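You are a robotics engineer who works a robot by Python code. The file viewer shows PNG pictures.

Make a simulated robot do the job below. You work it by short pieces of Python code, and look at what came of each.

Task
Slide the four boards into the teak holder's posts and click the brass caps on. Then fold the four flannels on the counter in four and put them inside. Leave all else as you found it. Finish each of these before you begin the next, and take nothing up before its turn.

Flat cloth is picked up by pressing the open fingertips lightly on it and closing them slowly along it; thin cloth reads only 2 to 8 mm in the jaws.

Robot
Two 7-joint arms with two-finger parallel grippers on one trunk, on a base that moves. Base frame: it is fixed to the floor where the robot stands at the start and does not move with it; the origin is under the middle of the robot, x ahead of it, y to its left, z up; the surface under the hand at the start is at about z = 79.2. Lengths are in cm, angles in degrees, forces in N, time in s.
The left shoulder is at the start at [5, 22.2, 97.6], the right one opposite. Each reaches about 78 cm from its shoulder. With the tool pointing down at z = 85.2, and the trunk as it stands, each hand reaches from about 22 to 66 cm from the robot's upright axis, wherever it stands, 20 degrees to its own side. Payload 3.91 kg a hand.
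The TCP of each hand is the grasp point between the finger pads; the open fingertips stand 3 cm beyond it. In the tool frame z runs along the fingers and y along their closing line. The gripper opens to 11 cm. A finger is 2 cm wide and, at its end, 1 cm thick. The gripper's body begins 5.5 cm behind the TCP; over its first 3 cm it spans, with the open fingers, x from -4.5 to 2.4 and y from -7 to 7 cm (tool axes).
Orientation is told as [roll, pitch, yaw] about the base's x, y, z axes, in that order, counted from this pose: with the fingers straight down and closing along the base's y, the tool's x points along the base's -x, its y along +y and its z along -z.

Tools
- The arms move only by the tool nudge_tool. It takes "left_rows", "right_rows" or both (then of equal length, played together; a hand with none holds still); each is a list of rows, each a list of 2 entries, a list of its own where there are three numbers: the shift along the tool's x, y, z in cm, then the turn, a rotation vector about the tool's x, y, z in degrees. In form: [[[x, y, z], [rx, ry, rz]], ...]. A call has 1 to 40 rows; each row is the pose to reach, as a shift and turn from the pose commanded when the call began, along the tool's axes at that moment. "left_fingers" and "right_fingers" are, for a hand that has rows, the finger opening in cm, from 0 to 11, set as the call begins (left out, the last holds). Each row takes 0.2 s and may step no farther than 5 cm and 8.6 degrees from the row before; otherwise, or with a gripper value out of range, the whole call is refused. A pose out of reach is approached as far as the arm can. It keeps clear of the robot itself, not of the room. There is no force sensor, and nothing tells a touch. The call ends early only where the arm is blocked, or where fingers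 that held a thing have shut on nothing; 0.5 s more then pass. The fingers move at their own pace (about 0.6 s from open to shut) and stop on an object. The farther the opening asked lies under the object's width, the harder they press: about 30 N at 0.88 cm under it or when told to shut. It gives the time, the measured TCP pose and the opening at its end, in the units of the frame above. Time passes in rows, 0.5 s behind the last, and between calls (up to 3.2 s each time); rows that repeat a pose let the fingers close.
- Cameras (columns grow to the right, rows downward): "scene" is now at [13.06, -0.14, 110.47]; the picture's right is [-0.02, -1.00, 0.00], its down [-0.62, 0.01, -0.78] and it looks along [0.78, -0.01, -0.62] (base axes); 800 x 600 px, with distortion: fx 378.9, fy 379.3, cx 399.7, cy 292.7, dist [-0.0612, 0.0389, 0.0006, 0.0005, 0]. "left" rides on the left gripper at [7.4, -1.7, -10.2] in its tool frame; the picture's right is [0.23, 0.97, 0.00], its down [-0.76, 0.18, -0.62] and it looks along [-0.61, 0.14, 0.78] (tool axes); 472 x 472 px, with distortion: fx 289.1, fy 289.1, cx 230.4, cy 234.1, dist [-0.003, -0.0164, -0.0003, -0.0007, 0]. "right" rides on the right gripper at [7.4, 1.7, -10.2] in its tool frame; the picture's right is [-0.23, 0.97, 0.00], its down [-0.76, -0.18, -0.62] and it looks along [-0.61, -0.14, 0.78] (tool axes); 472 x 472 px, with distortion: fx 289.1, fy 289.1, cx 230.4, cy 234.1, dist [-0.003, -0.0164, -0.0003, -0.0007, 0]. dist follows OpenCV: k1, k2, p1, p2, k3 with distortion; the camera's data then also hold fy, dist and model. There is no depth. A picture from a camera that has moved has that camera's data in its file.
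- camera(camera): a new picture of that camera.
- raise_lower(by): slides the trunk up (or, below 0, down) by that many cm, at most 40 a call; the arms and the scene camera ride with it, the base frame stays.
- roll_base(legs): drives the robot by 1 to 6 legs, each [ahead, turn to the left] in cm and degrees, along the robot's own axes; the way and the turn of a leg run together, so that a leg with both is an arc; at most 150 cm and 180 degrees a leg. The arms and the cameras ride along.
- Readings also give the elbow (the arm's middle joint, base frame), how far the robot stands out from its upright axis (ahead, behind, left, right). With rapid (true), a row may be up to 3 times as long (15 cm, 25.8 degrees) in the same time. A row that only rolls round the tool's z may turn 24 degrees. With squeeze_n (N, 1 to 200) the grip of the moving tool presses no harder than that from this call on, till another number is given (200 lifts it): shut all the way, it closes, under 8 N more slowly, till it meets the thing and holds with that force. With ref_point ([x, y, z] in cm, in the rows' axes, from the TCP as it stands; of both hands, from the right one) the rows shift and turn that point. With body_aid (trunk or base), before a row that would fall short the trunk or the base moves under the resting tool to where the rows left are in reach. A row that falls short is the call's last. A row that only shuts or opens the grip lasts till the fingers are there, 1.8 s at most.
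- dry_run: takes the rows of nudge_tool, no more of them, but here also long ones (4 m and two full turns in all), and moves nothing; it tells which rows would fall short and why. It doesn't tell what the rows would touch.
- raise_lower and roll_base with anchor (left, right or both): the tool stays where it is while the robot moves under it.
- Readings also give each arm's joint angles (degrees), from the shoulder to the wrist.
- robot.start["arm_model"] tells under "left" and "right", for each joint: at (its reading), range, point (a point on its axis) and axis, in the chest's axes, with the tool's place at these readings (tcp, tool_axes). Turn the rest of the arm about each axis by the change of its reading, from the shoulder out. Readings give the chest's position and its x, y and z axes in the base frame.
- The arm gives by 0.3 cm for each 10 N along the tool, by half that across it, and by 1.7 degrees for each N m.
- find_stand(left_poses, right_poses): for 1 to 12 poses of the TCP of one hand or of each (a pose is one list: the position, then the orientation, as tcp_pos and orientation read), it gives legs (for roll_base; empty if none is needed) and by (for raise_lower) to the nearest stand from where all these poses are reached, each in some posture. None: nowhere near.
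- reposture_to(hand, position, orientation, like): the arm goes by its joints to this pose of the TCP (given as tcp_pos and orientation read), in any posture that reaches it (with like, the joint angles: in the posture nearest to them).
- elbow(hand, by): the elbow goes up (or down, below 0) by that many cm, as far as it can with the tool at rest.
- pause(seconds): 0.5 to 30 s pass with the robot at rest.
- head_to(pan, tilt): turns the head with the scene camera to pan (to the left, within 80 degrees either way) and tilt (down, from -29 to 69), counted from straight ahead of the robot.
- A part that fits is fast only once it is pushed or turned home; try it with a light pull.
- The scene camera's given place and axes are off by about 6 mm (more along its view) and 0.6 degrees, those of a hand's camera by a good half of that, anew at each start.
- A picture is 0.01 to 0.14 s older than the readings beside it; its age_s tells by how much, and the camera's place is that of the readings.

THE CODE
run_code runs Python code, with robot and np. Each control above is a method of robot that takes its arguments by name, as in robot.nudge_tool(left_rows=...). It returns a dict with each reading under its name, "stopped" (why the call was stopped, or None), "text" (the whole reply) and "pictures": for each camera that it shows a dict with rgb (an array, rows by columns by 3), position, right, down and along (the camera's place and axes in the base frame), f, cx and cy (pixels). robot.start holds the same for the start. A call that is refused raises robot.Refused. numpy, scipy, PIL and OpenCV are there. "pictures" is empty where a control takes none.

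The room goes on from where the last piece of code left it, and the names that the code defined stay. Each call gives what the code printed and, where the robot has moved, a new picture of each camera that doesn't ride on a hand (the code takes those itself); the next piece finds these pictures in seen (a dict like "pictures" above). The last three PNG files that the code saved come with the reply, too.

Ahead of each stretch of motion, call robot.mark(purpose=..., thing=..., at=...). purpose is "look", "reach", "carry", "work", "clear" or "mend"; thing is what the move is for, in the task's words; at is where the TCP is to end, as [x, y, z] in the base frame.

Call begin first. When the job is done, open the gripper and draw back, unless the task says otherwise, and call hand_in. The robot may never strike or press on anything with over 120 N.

Request:
begin()

```text
The code runs in /workdir/runs/start0.
t: 0.0
left_tcp_pos: [52.77, 23.97, 96.34]
left_orientation: [0.0, 0.0, 0.0]
left_finger_gap: 11.0
left_joint angles: [120.9, 33.5, -109.6, 67.2, -66.0, 98.4, -148.8]
left_elbow: [27.5, 37.1, 110.3]
right_tcp_pos: [51.53, -21.5, 105.53]
right_orientation: [0.0, 0.0, 0.0]
right_finger_gap: 11.0
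right_joint angles: [133.9, 22.8, -121.6, 55.3, -51.1, 103.9, -154.0]
right_elbow: [26.0, -32.2, 116.4]
trunk travel left (down, up): [-21.8, 26.4]
robot x, y, heading: [0.1, -0.15, -0.2]
stands out: [58.0, 29.0, 44.0, 40.0]
chest position: [-0.0, -0.0, 97.63]
chest axes: [[1.0, 0.0, 0.0], [0.0, 1.0, 0.0], [0.0, 0.0, 1.0]]
head pan, tilt: [-0.9, 38.5]
at 0 s; pictures: scene
```

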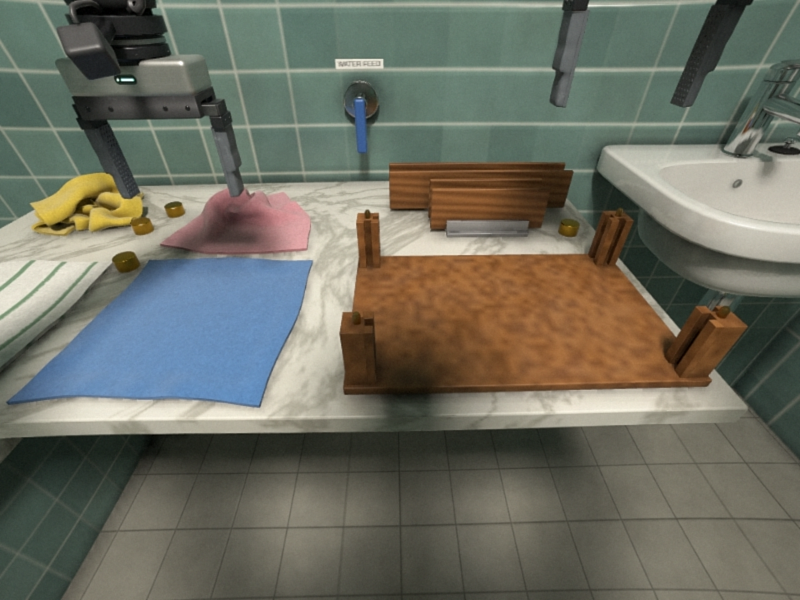

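```python
import os, json
from PIL import Image
print(robot.start.keys())
for k,v in robot.start.items():
    if k!='pictures': print(k, v)
print({k:(v if k!='rgb' else v.shape) for k,v in robot.start['pictures']['scene'].items()})
P={}
for c in ['scene','left','right']:
    r=robot.camera(camera=c)
    P[c]=r['pictures'][c]
    print({k:(v if k!='rgb' else v.shape) for k,v in P[c].items()})
Image.fromarray(P['scene']['rgb']).resize((1600,1200),Image.LANCZOS).save('s.png')
Image.fromarray(P['left']['rgb']).resize((944,944),Image.LANCZOS).save('l.png')
Image.fromarray(P['right']['rgb']).resize((944,944),Image.LANCZOS).save('r.png')
```

```text
dict_keys(['stopped', 'text', 't', 'left_tcp_pos', 'left_orientation', 'left_finger_gap', 'left_joint angles', 'left_elbow', 'right_tcp_pos', 'right_orientation', 'right_finger_gap', 'right_joint angles', 'right_elbow', 'trunk travel left (down, up)', 'robot x, y, heading', 'stands out', 'chest position', 'chest axes', 'head pan, tilt', 'pictures', 'arm_model'])
stopped None
text t: 0.0
left_tcp_pos: [52.77, 23.97, 96.34]
left_orientation: [0.0, 0.0, 0.0]
left_finger_gap: 11.0
left_joint angles: [120.9, 33.5, -109.6, 67.2, -66.0, 98.4, -148.8]
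left_elbow: [27.5, 37.1, 110.3]
right_tcp_pos: [51.53, -21.5, 105.53]
right_orientation: [0.0, 0.0, 0.0]
right_finger_gap: 11.0
right_joint angles: [133.9, 22.8, -121.6, 55.3, -51.1, 103.9, -154.0]
right_elbow: [26.0, -32.2, 116.4]
trunk travel left (down, up): [-21.8, 26.4]
robot x, y, heading: [0.1, -0.15, -0.2]
stands out: [58.0, 29.0, 44.0, 40.0]
chest position: [-0.0, -0.0, 97.63]
chest axes: [[1.0, 0.0, 0.0], [0.0, 1.0, 0.0], [0.0, 0.0, 1.0]]
head pan, tilt: [-0.9, 38.5]
t 0.0
left_tcp_pos [52.77, 23.97, 96.34]
left_orientation [0.0, 0.0, 0.0]
left_finger_gap 11.0
left_joint angles [120.9, 33.5, -109.6, 67.2, -66.0, 98.4, -148.8]
left_elbow [27.5, 37.1, 110.3]
right_tcp_pos [51.53, -21.5, 105.53]
right_orientation [0.0, 0.0, 0.0]
right_finger_gap 11.0
right_joint angles [133.9, 22.8, -121.6, 55.3, -51.1, 103.9, -154.0]
right_elbow [26.0, -32.2, 116.4]
trunk travel left (down, up) [-21.8, 26.4]
robot x, y, heading [0.1, -0.15, -0.2]
stands out [58.0, 29.0, 44.0, 40.0]
chest position [-0.0, -0.0, 97.63]
chest axes [[1.0, 0.0, 0.0], [0.0, 1.0, 0.0], [0.0, 0.0, 1.0]]
head pan, tilt [-0.9, 38.5]
arm_model {'left': {'at': [120.89, 33.45, -109.63, 67.24, -65.97, 98.43, -148.83], 'range': [[-66.0, 170.0], [-23.0, 147.0], [-147.0, 147.0], [2.0, 144.0], [-164.0, 164.0], [-115.0, 115.0], [-172.0, 172.0]], 'point': [[5.0, 15.78, 0.0], [5.0, 22.22, 0.0], [11.39, 27.15, 3.82], [27.54, 37.06, 12.7], [36.19, 33.97, 14.85], [52.78, 23.95, 17.71], [52.77, 23.96, 12.21]], 'axis': [[0.0, -1.0, 0.0], [-0.5134, 0.0, 0.8582], [-0.716, -0.5513, -0.4283], [0.3246, 0.2802, -0.9034], [-0.8469, 0.5114, -0.1457], [0.5169, 0.8561, 0.0005], [0.0005, -0.0009, 1.0]], 'slides': [False, False, False, False, False, False, False], 'tcp': [52.77, 23.97, -1.29], 'tool_axes': [[-1.0, -0.0008, 0.0005], [-0.0008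, 1.0, 0.0009], [-0.0005, 0.0009, -1.0]]}, 'right': {'at': [133.89, 22.83, -121.59, 55.29, -51.05, 103.93, -154.04], 'range': [[-66.0, 170.0], [-23.0, 147.0], [-147.0, 147.0], [2.0, 144.0], [-164.0, 164.0], [-115.0, 115.0], [-172.0, 172.0]], 'point': [[5.0, -15.78, 0.0], [5.0, -22.22, 0.0], [10.93, -25.69, 5.7], [25.97, -32.2, 18.72], [34.42, -29.82, 22.16], [51.51, -21.51, 26.9], [51.51, -21.51, 21.4]], 'axis': [[0.0, -1.0, 0.0], [0.6932, 0.0, -0.7207], [0.6643, -0.388, 0.6389], [-0.444, 0.4829, 0.7548], [0.8726, 0.4244, 0.2418], [-0.4374, 0.8992, 0.0003], [0.0008, 0.0007, -1.0]], 'slides': [False, False, False, False, False, False, False], 'tcp': [51.53, -21.5, 7.9], 'tool_axes': [[-1.0, 0.0003, -0.0008], [0.0003, 1.0, 0.0007], [0.0008, 0.0007, -1.0]]}}
{'position': array([ 13.06,  -0.14, 110.47]), 'right': array([-0.0151, -0.9999,  0.    ]), 'down': array([-0.6227,  0.0094, -0.7824]), 'along': array([ 0.7823, -0.0118, -0.6228]), 'f': 378.9, 'cx': 399.7, 'cy': 292.7, 'fy': 379.3, 'dist': array([-0.0612,  0.0389,  0.0006,  0.0005,  0.    ]), 'model': 'radial', 'age_s': 0.037, 'rgb': (600, 800, 3)}
{'position': array([ 13.06,  -0.14, 110.47]), 'right': array([-0.0151, -0.9999,  0.    ]), 'down': array([-0.6227,  0.0094, -0.7824]), 'along': array([ 0.7823, -0.0118, -0.6228]), 'f': 378.9, 'cx': 399.7, 'cy': 292.7, 'fy': 379.3, 'dist': array([-0.0612,  0.0389,  0.0006,  0.0005,  0.    ]), 'model': 'radial', 'age_s': 0.037, 'rgb': (600, 800, 3)}
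{'position': array([ 45.41,  22.26, 106.51]), 'right': array([-0.2281,  0.9737,  0.0016]), 'down': array([0.7619, 0.1773, 0.6229]), 'along': array([ 0.6062,  0.1433, -0.7822]), 'f': 289.1, 'cx': 230.4, 'cy': 234.1, 'fy': 289.1, 'dist': array([-0.003 , -0.0164, -0.0003, -0.0007,  0.    ]), 'model': 'radial', 'age_s': 0.04, 'rgb': (472, 472, 3)}
{'position': array([ 44.13, -19.78, 115.67]), 'right': array([0.2273, 0.9739, 0.0013]), 'down': array([ 0.7612, -0.1784,  0.6234]), 'along': array([ 0.6073, -0.1407, -0.782 ]), 'f': 289.1, 'cx': 230.4, 'cy': 234.1, 'fy': 289.1, 'dist': array([-0.003 , -0.0164, -0.0003, -0.0007,  0.    ]), 'model': 'radial', 'age_s': 0.037, 'rgb': (472, 472, 3)}
at 0 s; pictures: s.png, l.png, r.png
```

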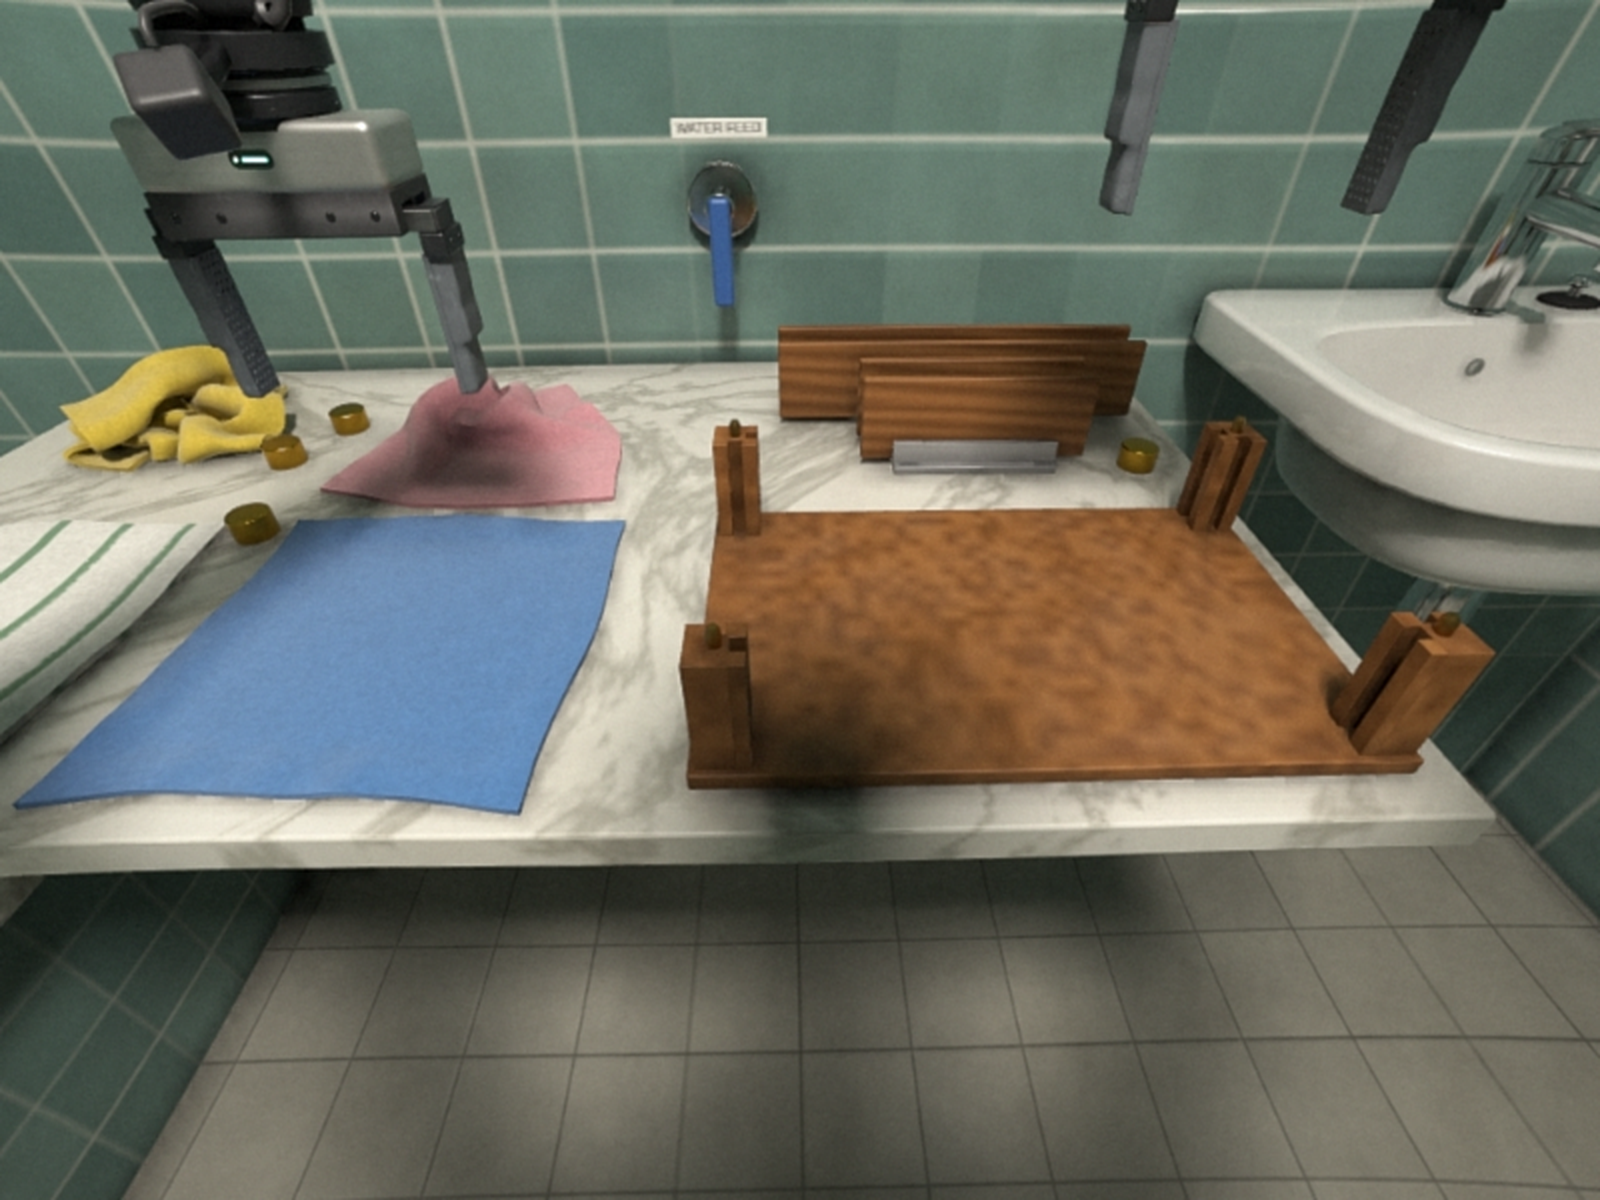

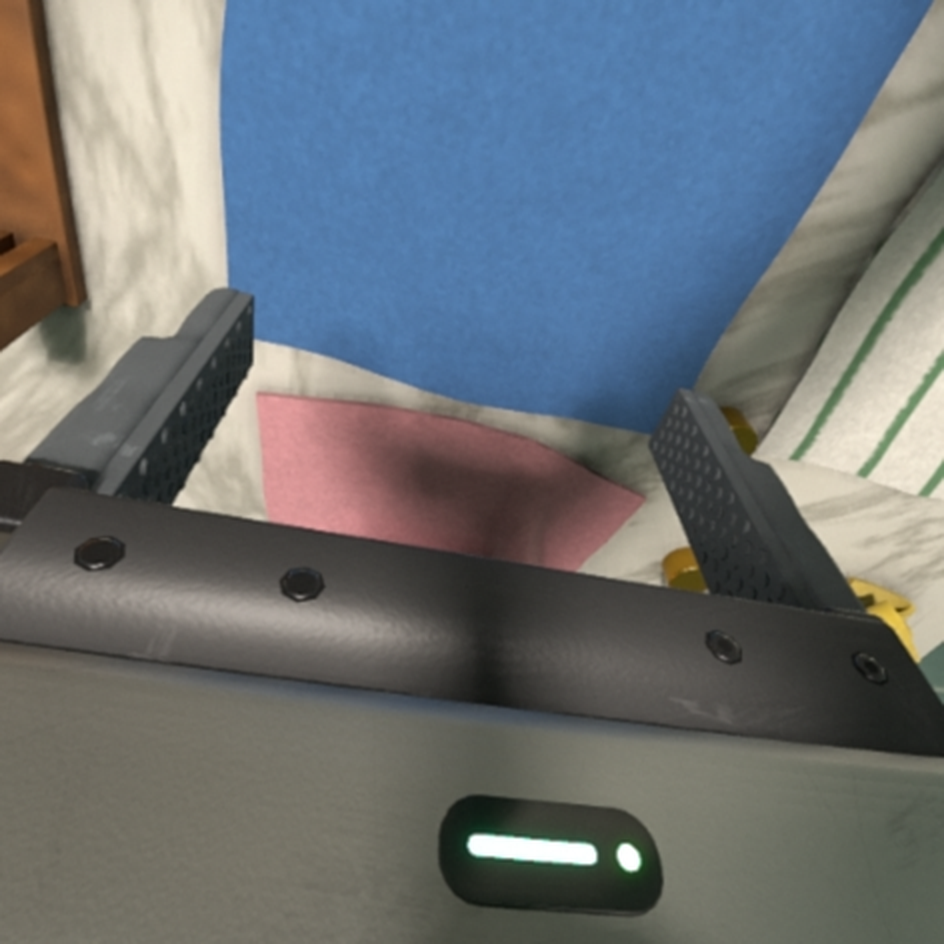

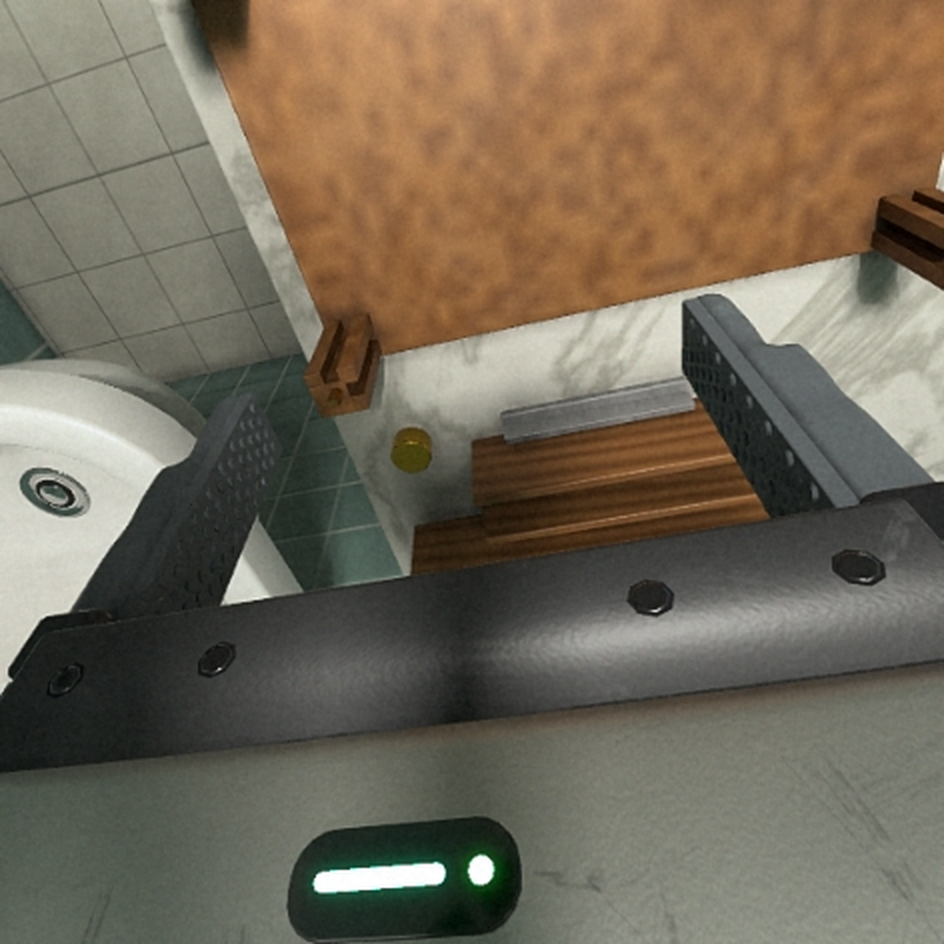

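```python
import cv2
from scipy.spatial.transform import Rotation as Rot
def K(p): return np.array([[p['f'],0,p['cx']],[0,p['fy'],p['cy']],[0,0,1.]])
def CR(p):
    M=np.array([p['right'],p['down'],p['along']],float)
    u,s,vt=np.linalg.svd(M); return u@vt
def ray(p,uv):
    n=cv2.undistortPointsIter(np.array([[uv]],float),K(p),np.array(p['dist'],float),None,None,(3,100,1e-9))[0,0]
    d=CR(p).T@np.array([n[0],n[1],1.]); return d/np.linalg.norm(d)
def onz(p,uv,z):
    d=ray(p,uv); o=np.array(p['position']); return o+d*(z-o[2])/d[2]
def onax(p,uv,ax,v):
    d=ray(p,uv); o=np.array(p['position']); return o+d*(v-o[ax])/d[ax]
def proj(p,X):
    X=np.atleast_2d(np.array(X,float)); c=(X-np.array(p['position']))@CR(p).T
    uv,_=cv2.projectPoints(c,np.zeros(3),np.zeros(3),K(p),np.array(p['dist'],float)); return uv[:,0,:]
def tri(obs):
    A=np.zeros((3,3));b=np.zeros(3)
    for p,uv in obs:
        d=ray(p,uv);M=np.eye(3)-np.outer(d,d);A+=M;b+=M@np.array(p['position'])
    X=np.linalg.solve(A,b)
    return X,[np.round(proj(p,X)[0]-uv,1) for p,uv in obs]
def crop(p,x0,y0,x1,y1,s=6,name='c.png',gamma=1.0,pts=None,grid=10):
    from PIL import ImageDraw
    rgb=p['rgb'] if isinstance(p,dict) else p
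    a=(255*(rgb/255.)**gamma).astype(np.uint8)
    im=Image.fromarray(a).crop((x0,y0,x1,y1)).resize(((x1-x0)*s,(y1-y0)*s),Image.BICUBIC)
    d=ImageDraw.Draw(im)
    if grid:
        for x in range((x0//grid+1)*grid,x1,grid):
            X=(x-x0+.5)*s; d.line([X,0,X,8],fill=(255,255,0)); d.text((X+2,8),str(x),fill=(255,255,0))
        for y in range((y0//grid+1)*grid,y1,grid):
            Y=(y-y0+.5)*s; d.line([0,Y,8,Y],fill=(255,255,0)); d.text((10,Y-4),str(y),fill=(255,255,0))
    if pts is not None:
        for u,v in pts:
            X=(u-x0+.5)*s;Y=(v-y0+.5)*s
            d.ellipse([X-2,Y-2,X+2,Y+2],fill=(0,255,255))
    if name: im.save(name)
    return im
np.set_printoptions(precision=2,suppress=True)
S0=P['scene'];L0=P['left'];R0=P['right']
robot.mark(purpose='look',thing='flannels on the counter',at=[52.77,23.97,96.34])
r=robot.head_to(pan=38,tilt=38.5)
S1=robot.camera(camera='scene')['pictures']['scene']
Image.fromarray(S1['rgb']).resize((1600,1200),Image.LANCZOS).save('s.png')
print(r['text'])
```

```text
t: 1.4
left_tcp_pos: [52.77, 23.97, 96.34]
left_orientation: [0.0, 0.0, 0.0]
left_finger_gap: 11.0
left_joint angles: [120.9, 33.5, -109.6, 67.2, -66.0, 98.4, -148.8]
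left_elbow: [27.5, 37.1, 110.3]
right_tcp_pos: [51.53, -21.5, 105.53]
right_orientation: [0.0, 0.0, 0.0]
right_finger_gap: 11.0
right_joint angles: [133.9, 22.8, -121.6, 55.3, -51.0, 103.9, -154.0]
right_elbow: [26.0, -32.2, 116.4]
trunk travel left (down, up): [-21.8, 26.4]
robot x, y, heading: [0.1, -0.15, -0.2]
stands out: [58.0, 29.0, 44.0, 40.0]
chest position: [-0.0, -0.0, 97.63]
chest axes: [[1.0, 0.0, 0.0], [0.0, 1.0, 0.0], [0.0, 0.0, 1.0]]
head pan, tilt: [38.0, 38.5]
at 1 s; pictures: scene, s.png
```

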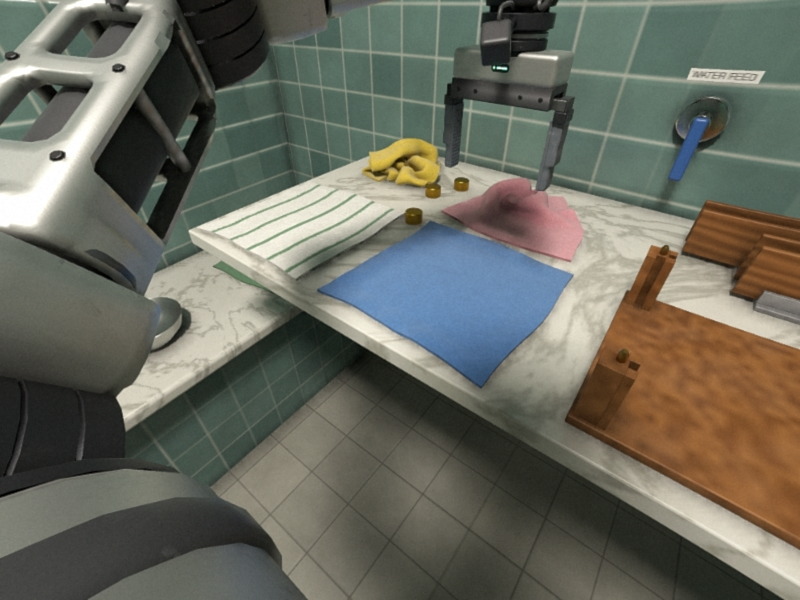

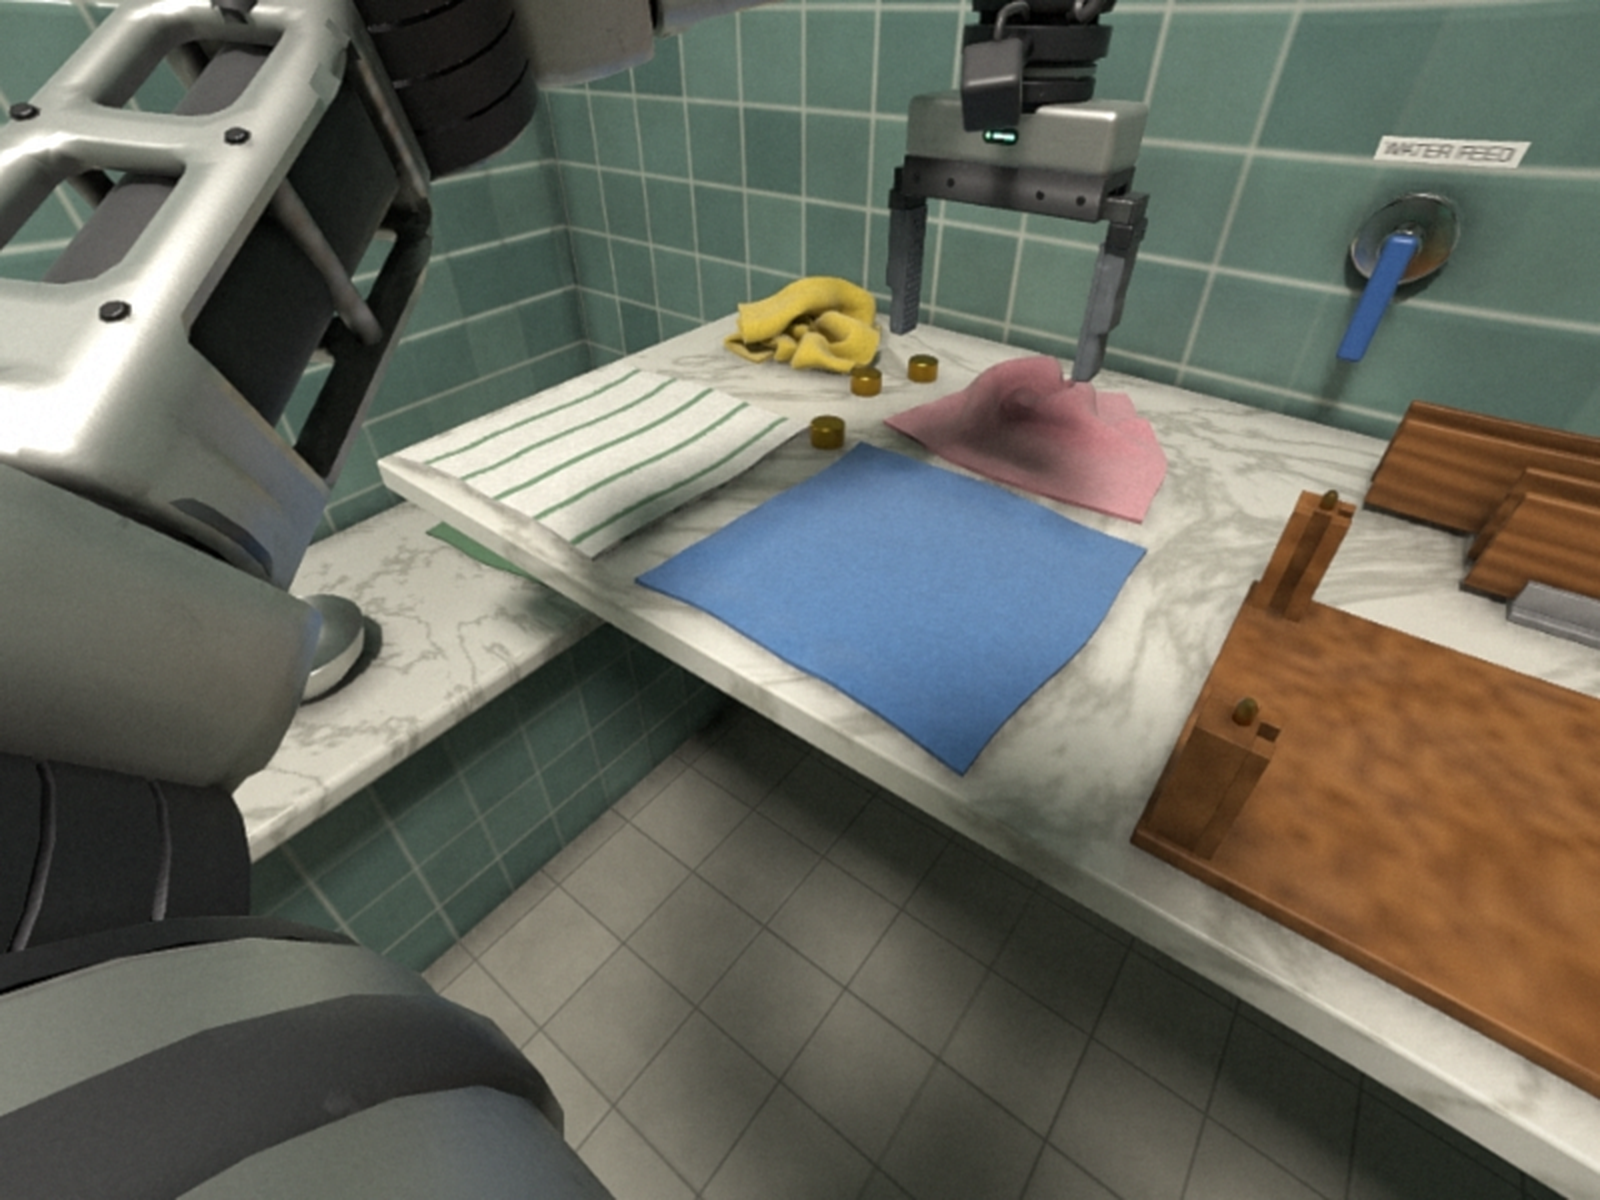

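```python
crop(S1,180,120,500,300,5,'a.png',grid=20)
crop(S0,330,190,470,410,6,'b.png',gamma=0.7)
crop(S0,570,190,760,400,6,'c.png',gamma=0.7)
```

```text
at 1 s; pictures: a.png, b.png, c.png
```

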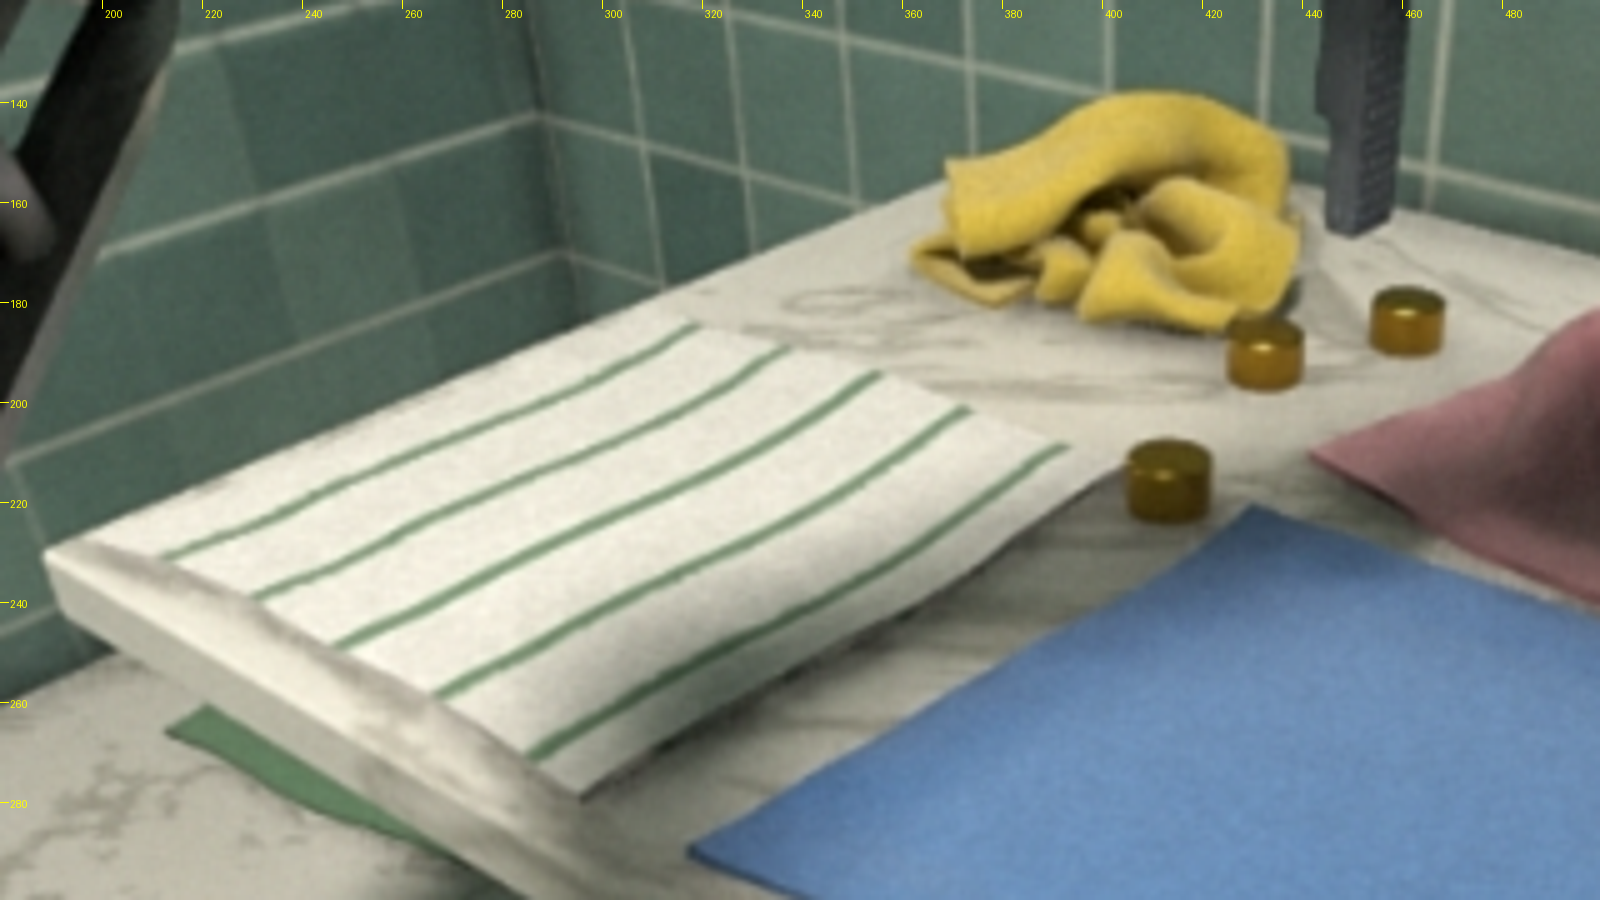

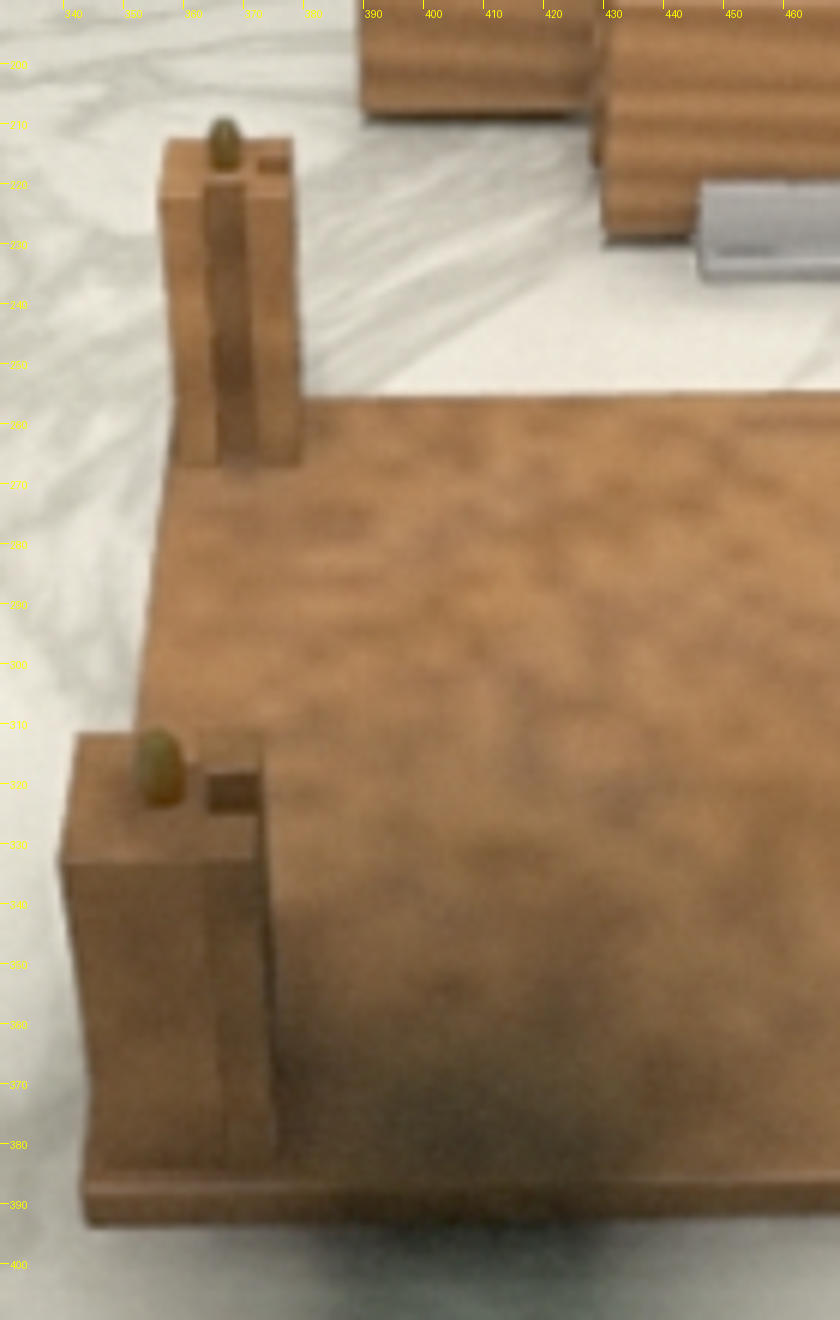

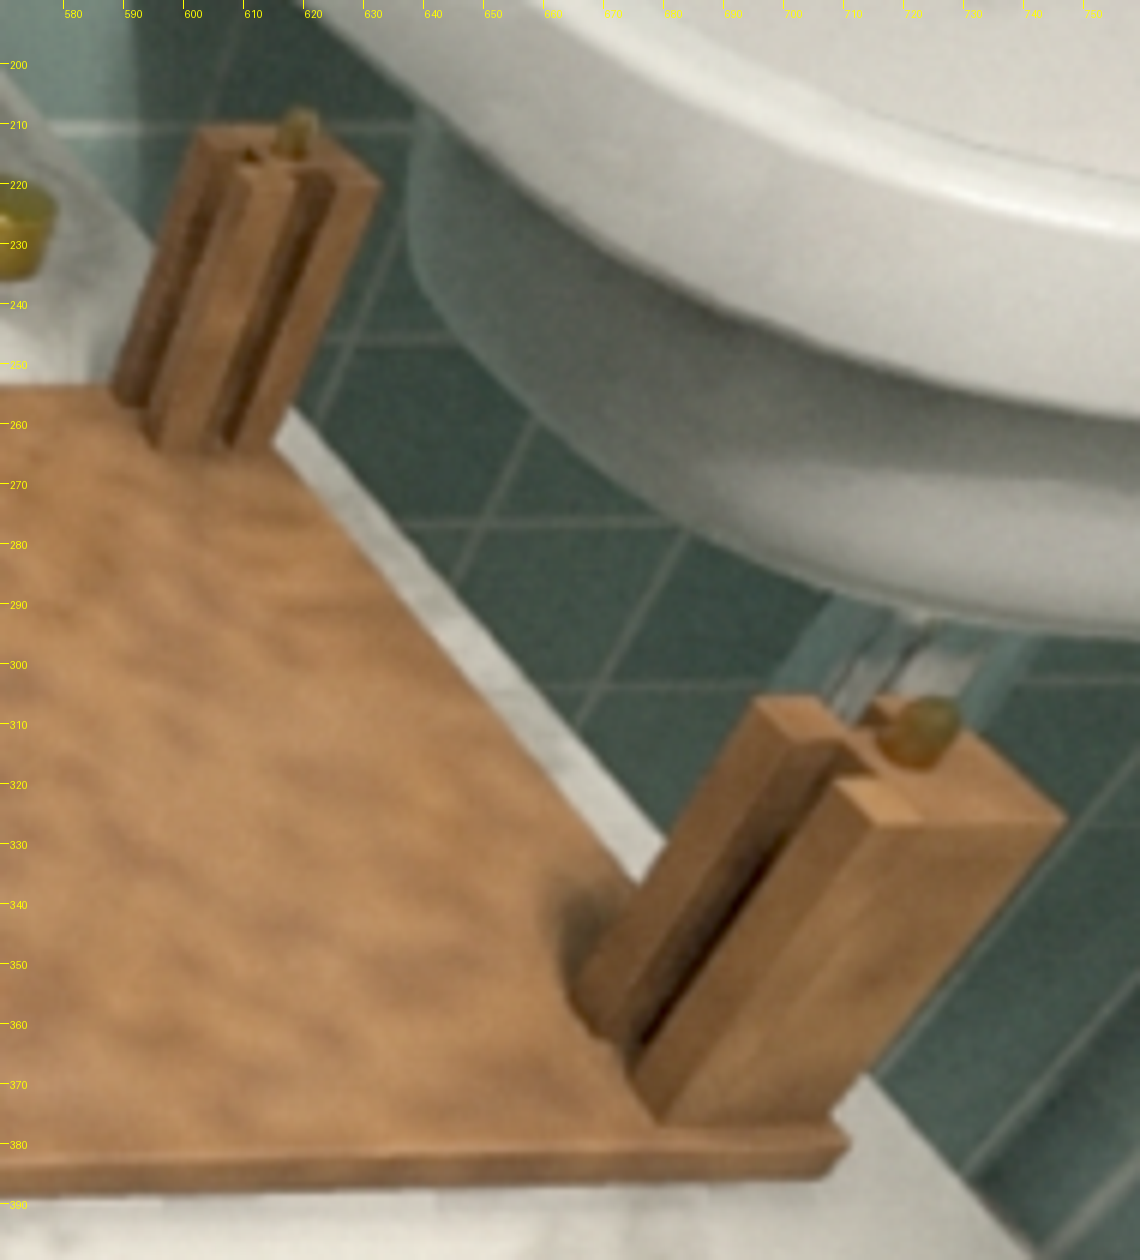

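```python
crop(S0,380,150,600,250,7,'a.png',gamma=0.7)
crop(R0,130,130,290,300,8,'b.png',gamma=0.7)
crop(R0,300,60,472,300,6,'c.png',gamma=0.7)
for n,uv in dict(NL=(344,393.5),NR=(706,385.5),cntR=(748,408),cntL=(0,423),cntM=(400,419)).items(): print(n,onz(S0,uv,79.2))
for n,uv in dict(NLtop=(343,386.5),NRtop=(711,380),FL=(358.5,257),FR=(588,253.5)).items(): print(n,onz(S0,uv,80.1))
print(tri([(S0,(568,221)),(R0,(205.5,227))]))
print(tri([(S0,(619,209)),(R0,(167.5,199))]))
print(tri([(S0,(632.5,219.5)),(R0,(152.5,188.5))]))
print(tri([(S0,(602.5,210.5)),(R0,(184,203.5))]))
```

```text
NL [36.3   5.07 79.2 ]
NR [ 36.53 -32.1   79.2 ]
cntR [ 33.84 -34.38  79.2 ]
cntL [33.38 37.01 79.2 ]
cntM [33.34 -0.47 79.2 ]
NLtop [36.47  5.1  80.1 ]
NRtop [ 36.52 -32.14  80.1 ]
FL [59.67  5.18 80.1 ]
FR [ 60.24 -29.13  80.1 ]
(array([ 69.1 , -29.3 ,  80.79]), [array([0.8, 0.3]), array([0.9, 0.3])])
(array([ 59.16, -30.51,  87.93]), [array([-0.4, -0.1]), array([-0.4, -0.1])])
(array([ 57.95, -32.08,  86.99]), [array([-0.8, -0.1]), array([-0.9, -0.2])])
(array([ 60.71, -29.24,  86.94]), [array([-0.4, -0.1]), array([-0.4, -0.1])])
at 1 s; pictures: a.png, b.png, c.png
```

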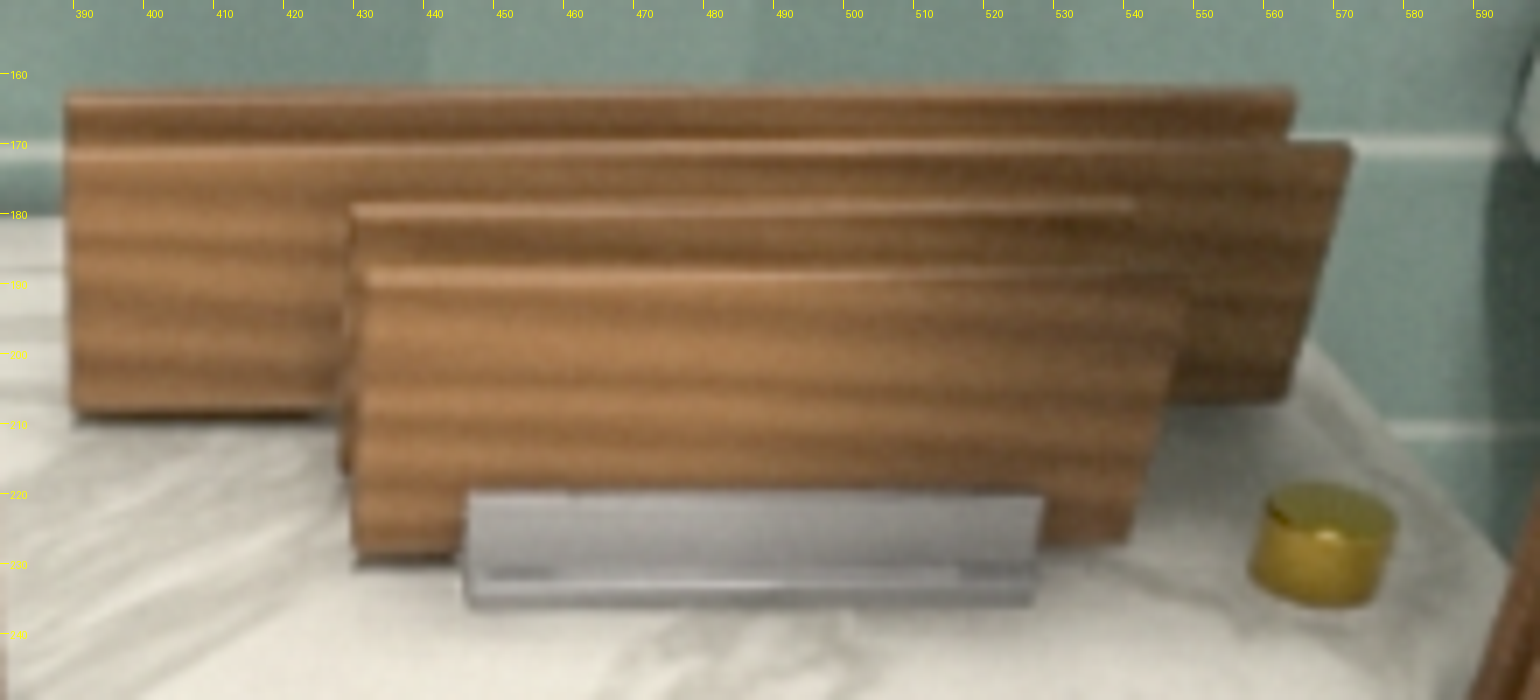

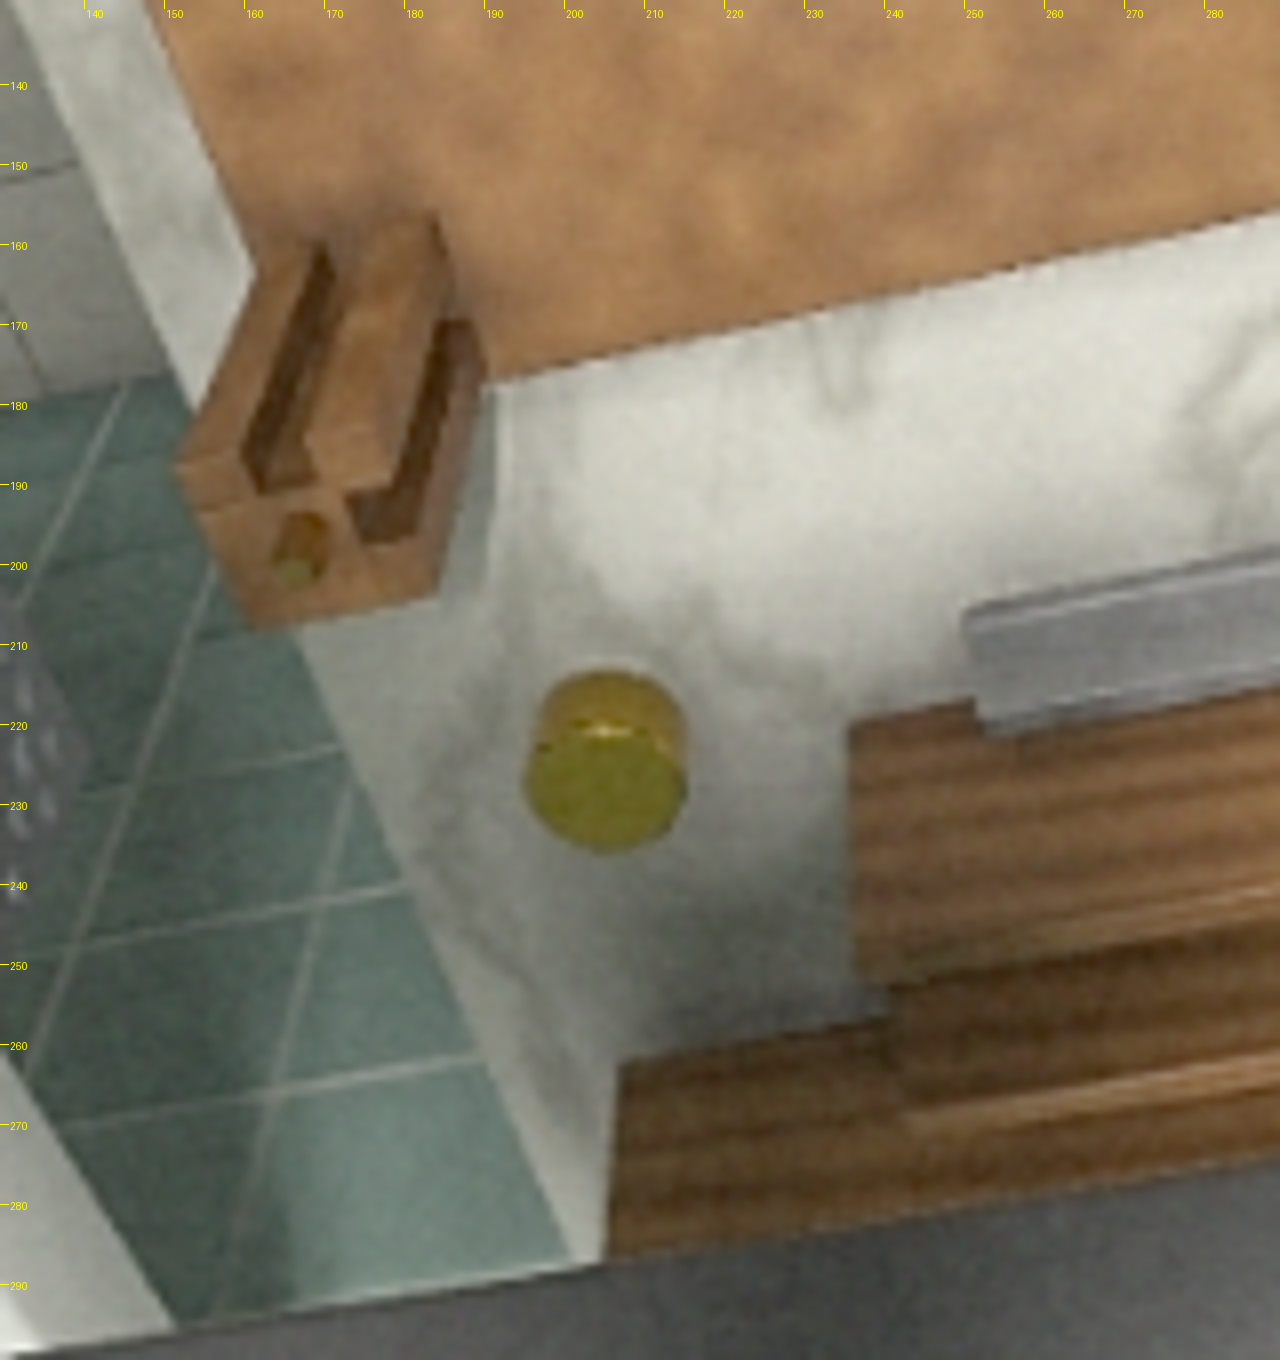

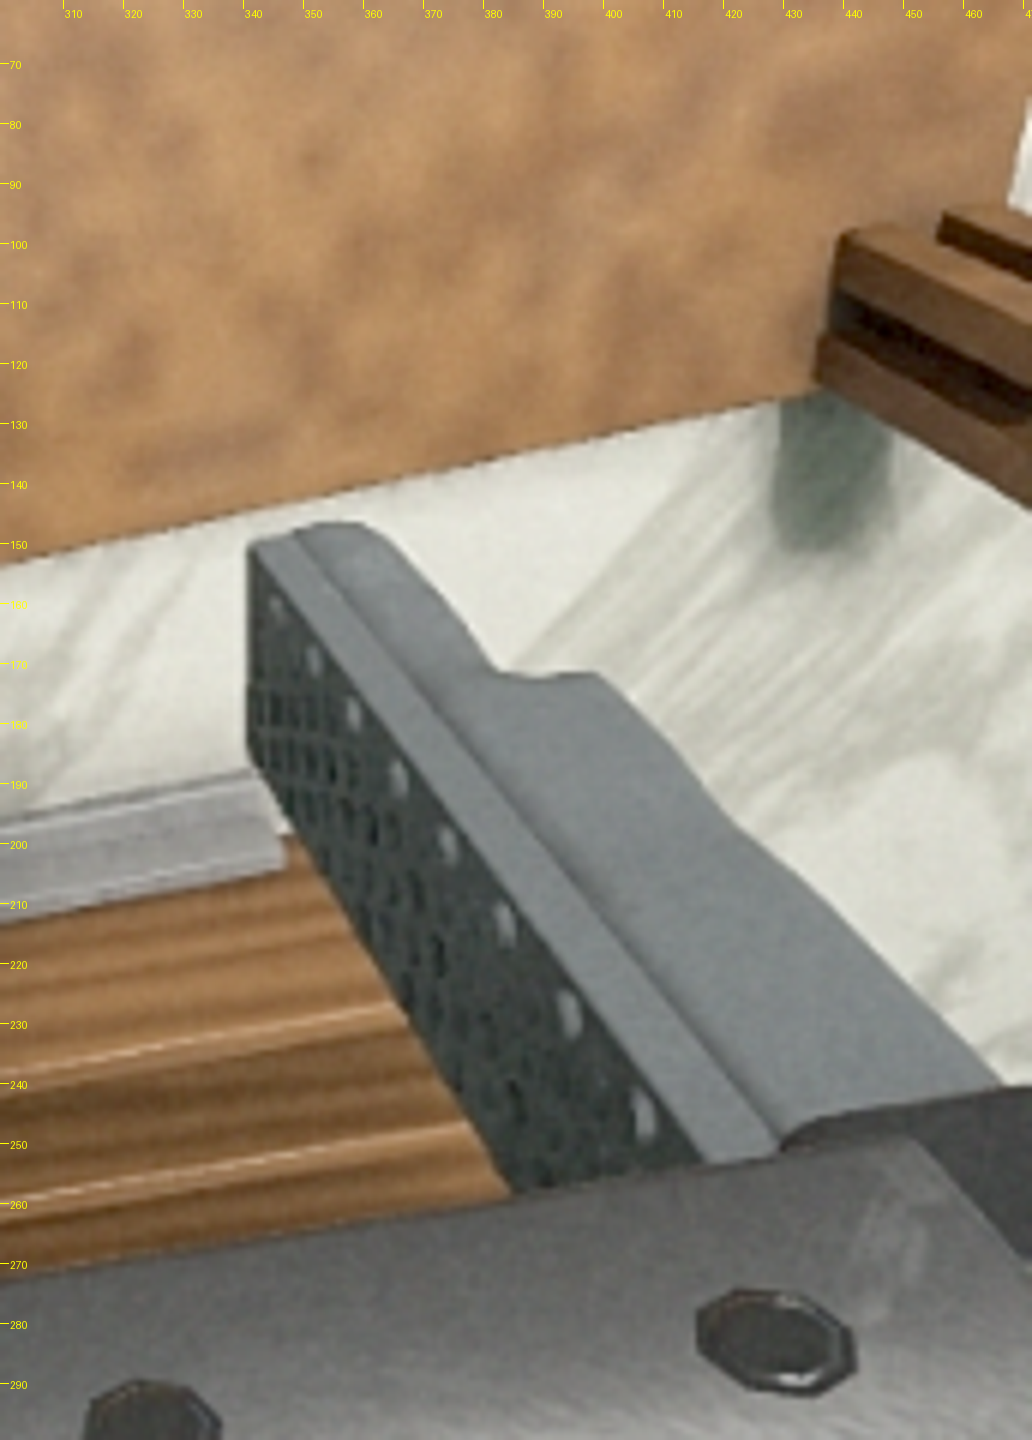

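```python
print('b1 BR',tri([(S0,(540.5,227.5)),(R0,(235.5,220.3))]))
print('b1 TR',tri([(S0,(549,188.5)),(R0,(236.5,251))]))
print('b3 BR',tri([(S0,(563,207)),(R0,(206.5,262.5))]))
print('b2 TR',tri([(S0,(541.5,179)),(R0,(242,269.5))]))
print('rack',tri([(S0,(526.5,235.5)),(R0,(249.8,205.5))]))
print('rack top',tri([(S0,(528.5,220)),(R0,(252.5,221.5))]))
for n,uv in dict(b1L=(431.5,189),b1R=(549,188),b2L=(430,179.7),b2R=(541.5,178.7),b3L=(389,171.3),b3R=(572.7,170.5),b4L=(389,163.5),b4R=(564.5,162.8)).items(): print(n,onz(S0,uv,86.2))
print('wall',onz(S0,(380,181.5),79.2),onz(S0,(200,184),79.2))
for n,uv in dict(NL=(355.5,321),NR=(722.5,313.5),FL=(367,216),FR=(618,214.5)).items(): print(n,onz(S0,uv,87))
for n,uv in dict(c1=(413.3,210.5),c2=(432.6,185.5),c3=(461,179.5)).items(): print(n,onz(S1,uv,81))
for n,uv in dict(bl1=(317,290),bl2=(430,221),bl3=(573,275),bl4=(481,386),s1=(295.5,279),s2=(405,213),s3=(312,183),s4=(199,228),corner=(189,230),p1=(442,210.5),p2=(571,260),ye=(400,175),far=(368,157)).items(): print(n,onz(S1,uv,79.4))
for x in [68,72,76,80]:
    for yaw in [90,-90]:
        r=robot.find_stand(right_poses=[[[x,-14,86.5],[0,0,yaw]],[[x,-14,96],[0,0,yaw]]])
        print(x,yaw,r['text'] if r else r)
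```

```text
b1 BR (array([ 69.9 , -25.01,  79.23]), [array([-0.4, -0.2]), array([-0.5, -0.2])])
b1 TR (array([ 70.15, -24.97,  86.12]), [array([-0.1, -0. ]), array([-0.1, -0. ])])
b3 BR (array([ 77.66, -31.83,  79.25]), [array([0.1, 0. ]), array([0.1, 0. ])])
b2 TR (array([ 73.77, -24.9 ,  86.23]), [array([0.2, 0.1]), array([0.2, 0.1])])
rack (array([ 68.19, -22.3 ,  78.61]), [array([0.1, 0. ]), array([0.1, 0. ])])
rack top (array([ 69.45, -22.4 ,  80.92]), [array([-0.7, -0.4]), array([-0.8, -0.3])])
b1L [69.73 -6.01 86.2 ]
b1R [ 70.15 -24.96  86.2 ]
b2L [73.55 -6.08 86.2 ]
b2R [ 74.03 -24.97  86.2 ]
b3L [77.44  0.75 86.2 ]
b3R [ 77.89 -31.82  86.2 ]
b4L [81.32  0.78 86.2 ]
b4R [ 81.78 -31.76  86.2 ]
wall [90.16  2.87 79.2 ] [90.19 41.31 79.2 ]
NL [38.47  3.5  87.  ]
NR [ 38.93 -31.24  87.  ]
FL [59.08  3.55 87.  ]
FR [ 59.36 -30.86  87.  ]
c1 [59.67 40.47 81.  ]
c2 [70.73 43.93 81.  ]
c3 [76.84 41.14 81.  ]
bl1 [35.58 38.62 79.4 ]
bl2 [60.84 37.69 79.4 ]
bl3 [60.16 12.72 79.4 ]
bl4 [35.04 13.81 79.4 ]
s1 [35.42 42.84 79.4 ]
s2 [60.58 42.95 79.4 ]
s3 [59.66 66.75 79.4 ]
s4 [34.78 67.6  79.4 ]
corner [33.36 68.33 79.4 ]
p1 [65.53 38.26 79.4 ]
p2 [63.84 14.22 79.4 ]
ye [74.36 54.83 79.4 ]
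far [78.81 68.15 79.4 ]
Traceback (most recent call last):
  File "code5", line 15, in <module>
    r=robot.find_stand(right_poses=[[[x,-14,86.5],[0,0,yaw]],[[x,-14,96],[0,0,yaw]]])
Refused: a pose must be a list of 6 entries
at 1 s; pictures: none, as the robot has not moved
```

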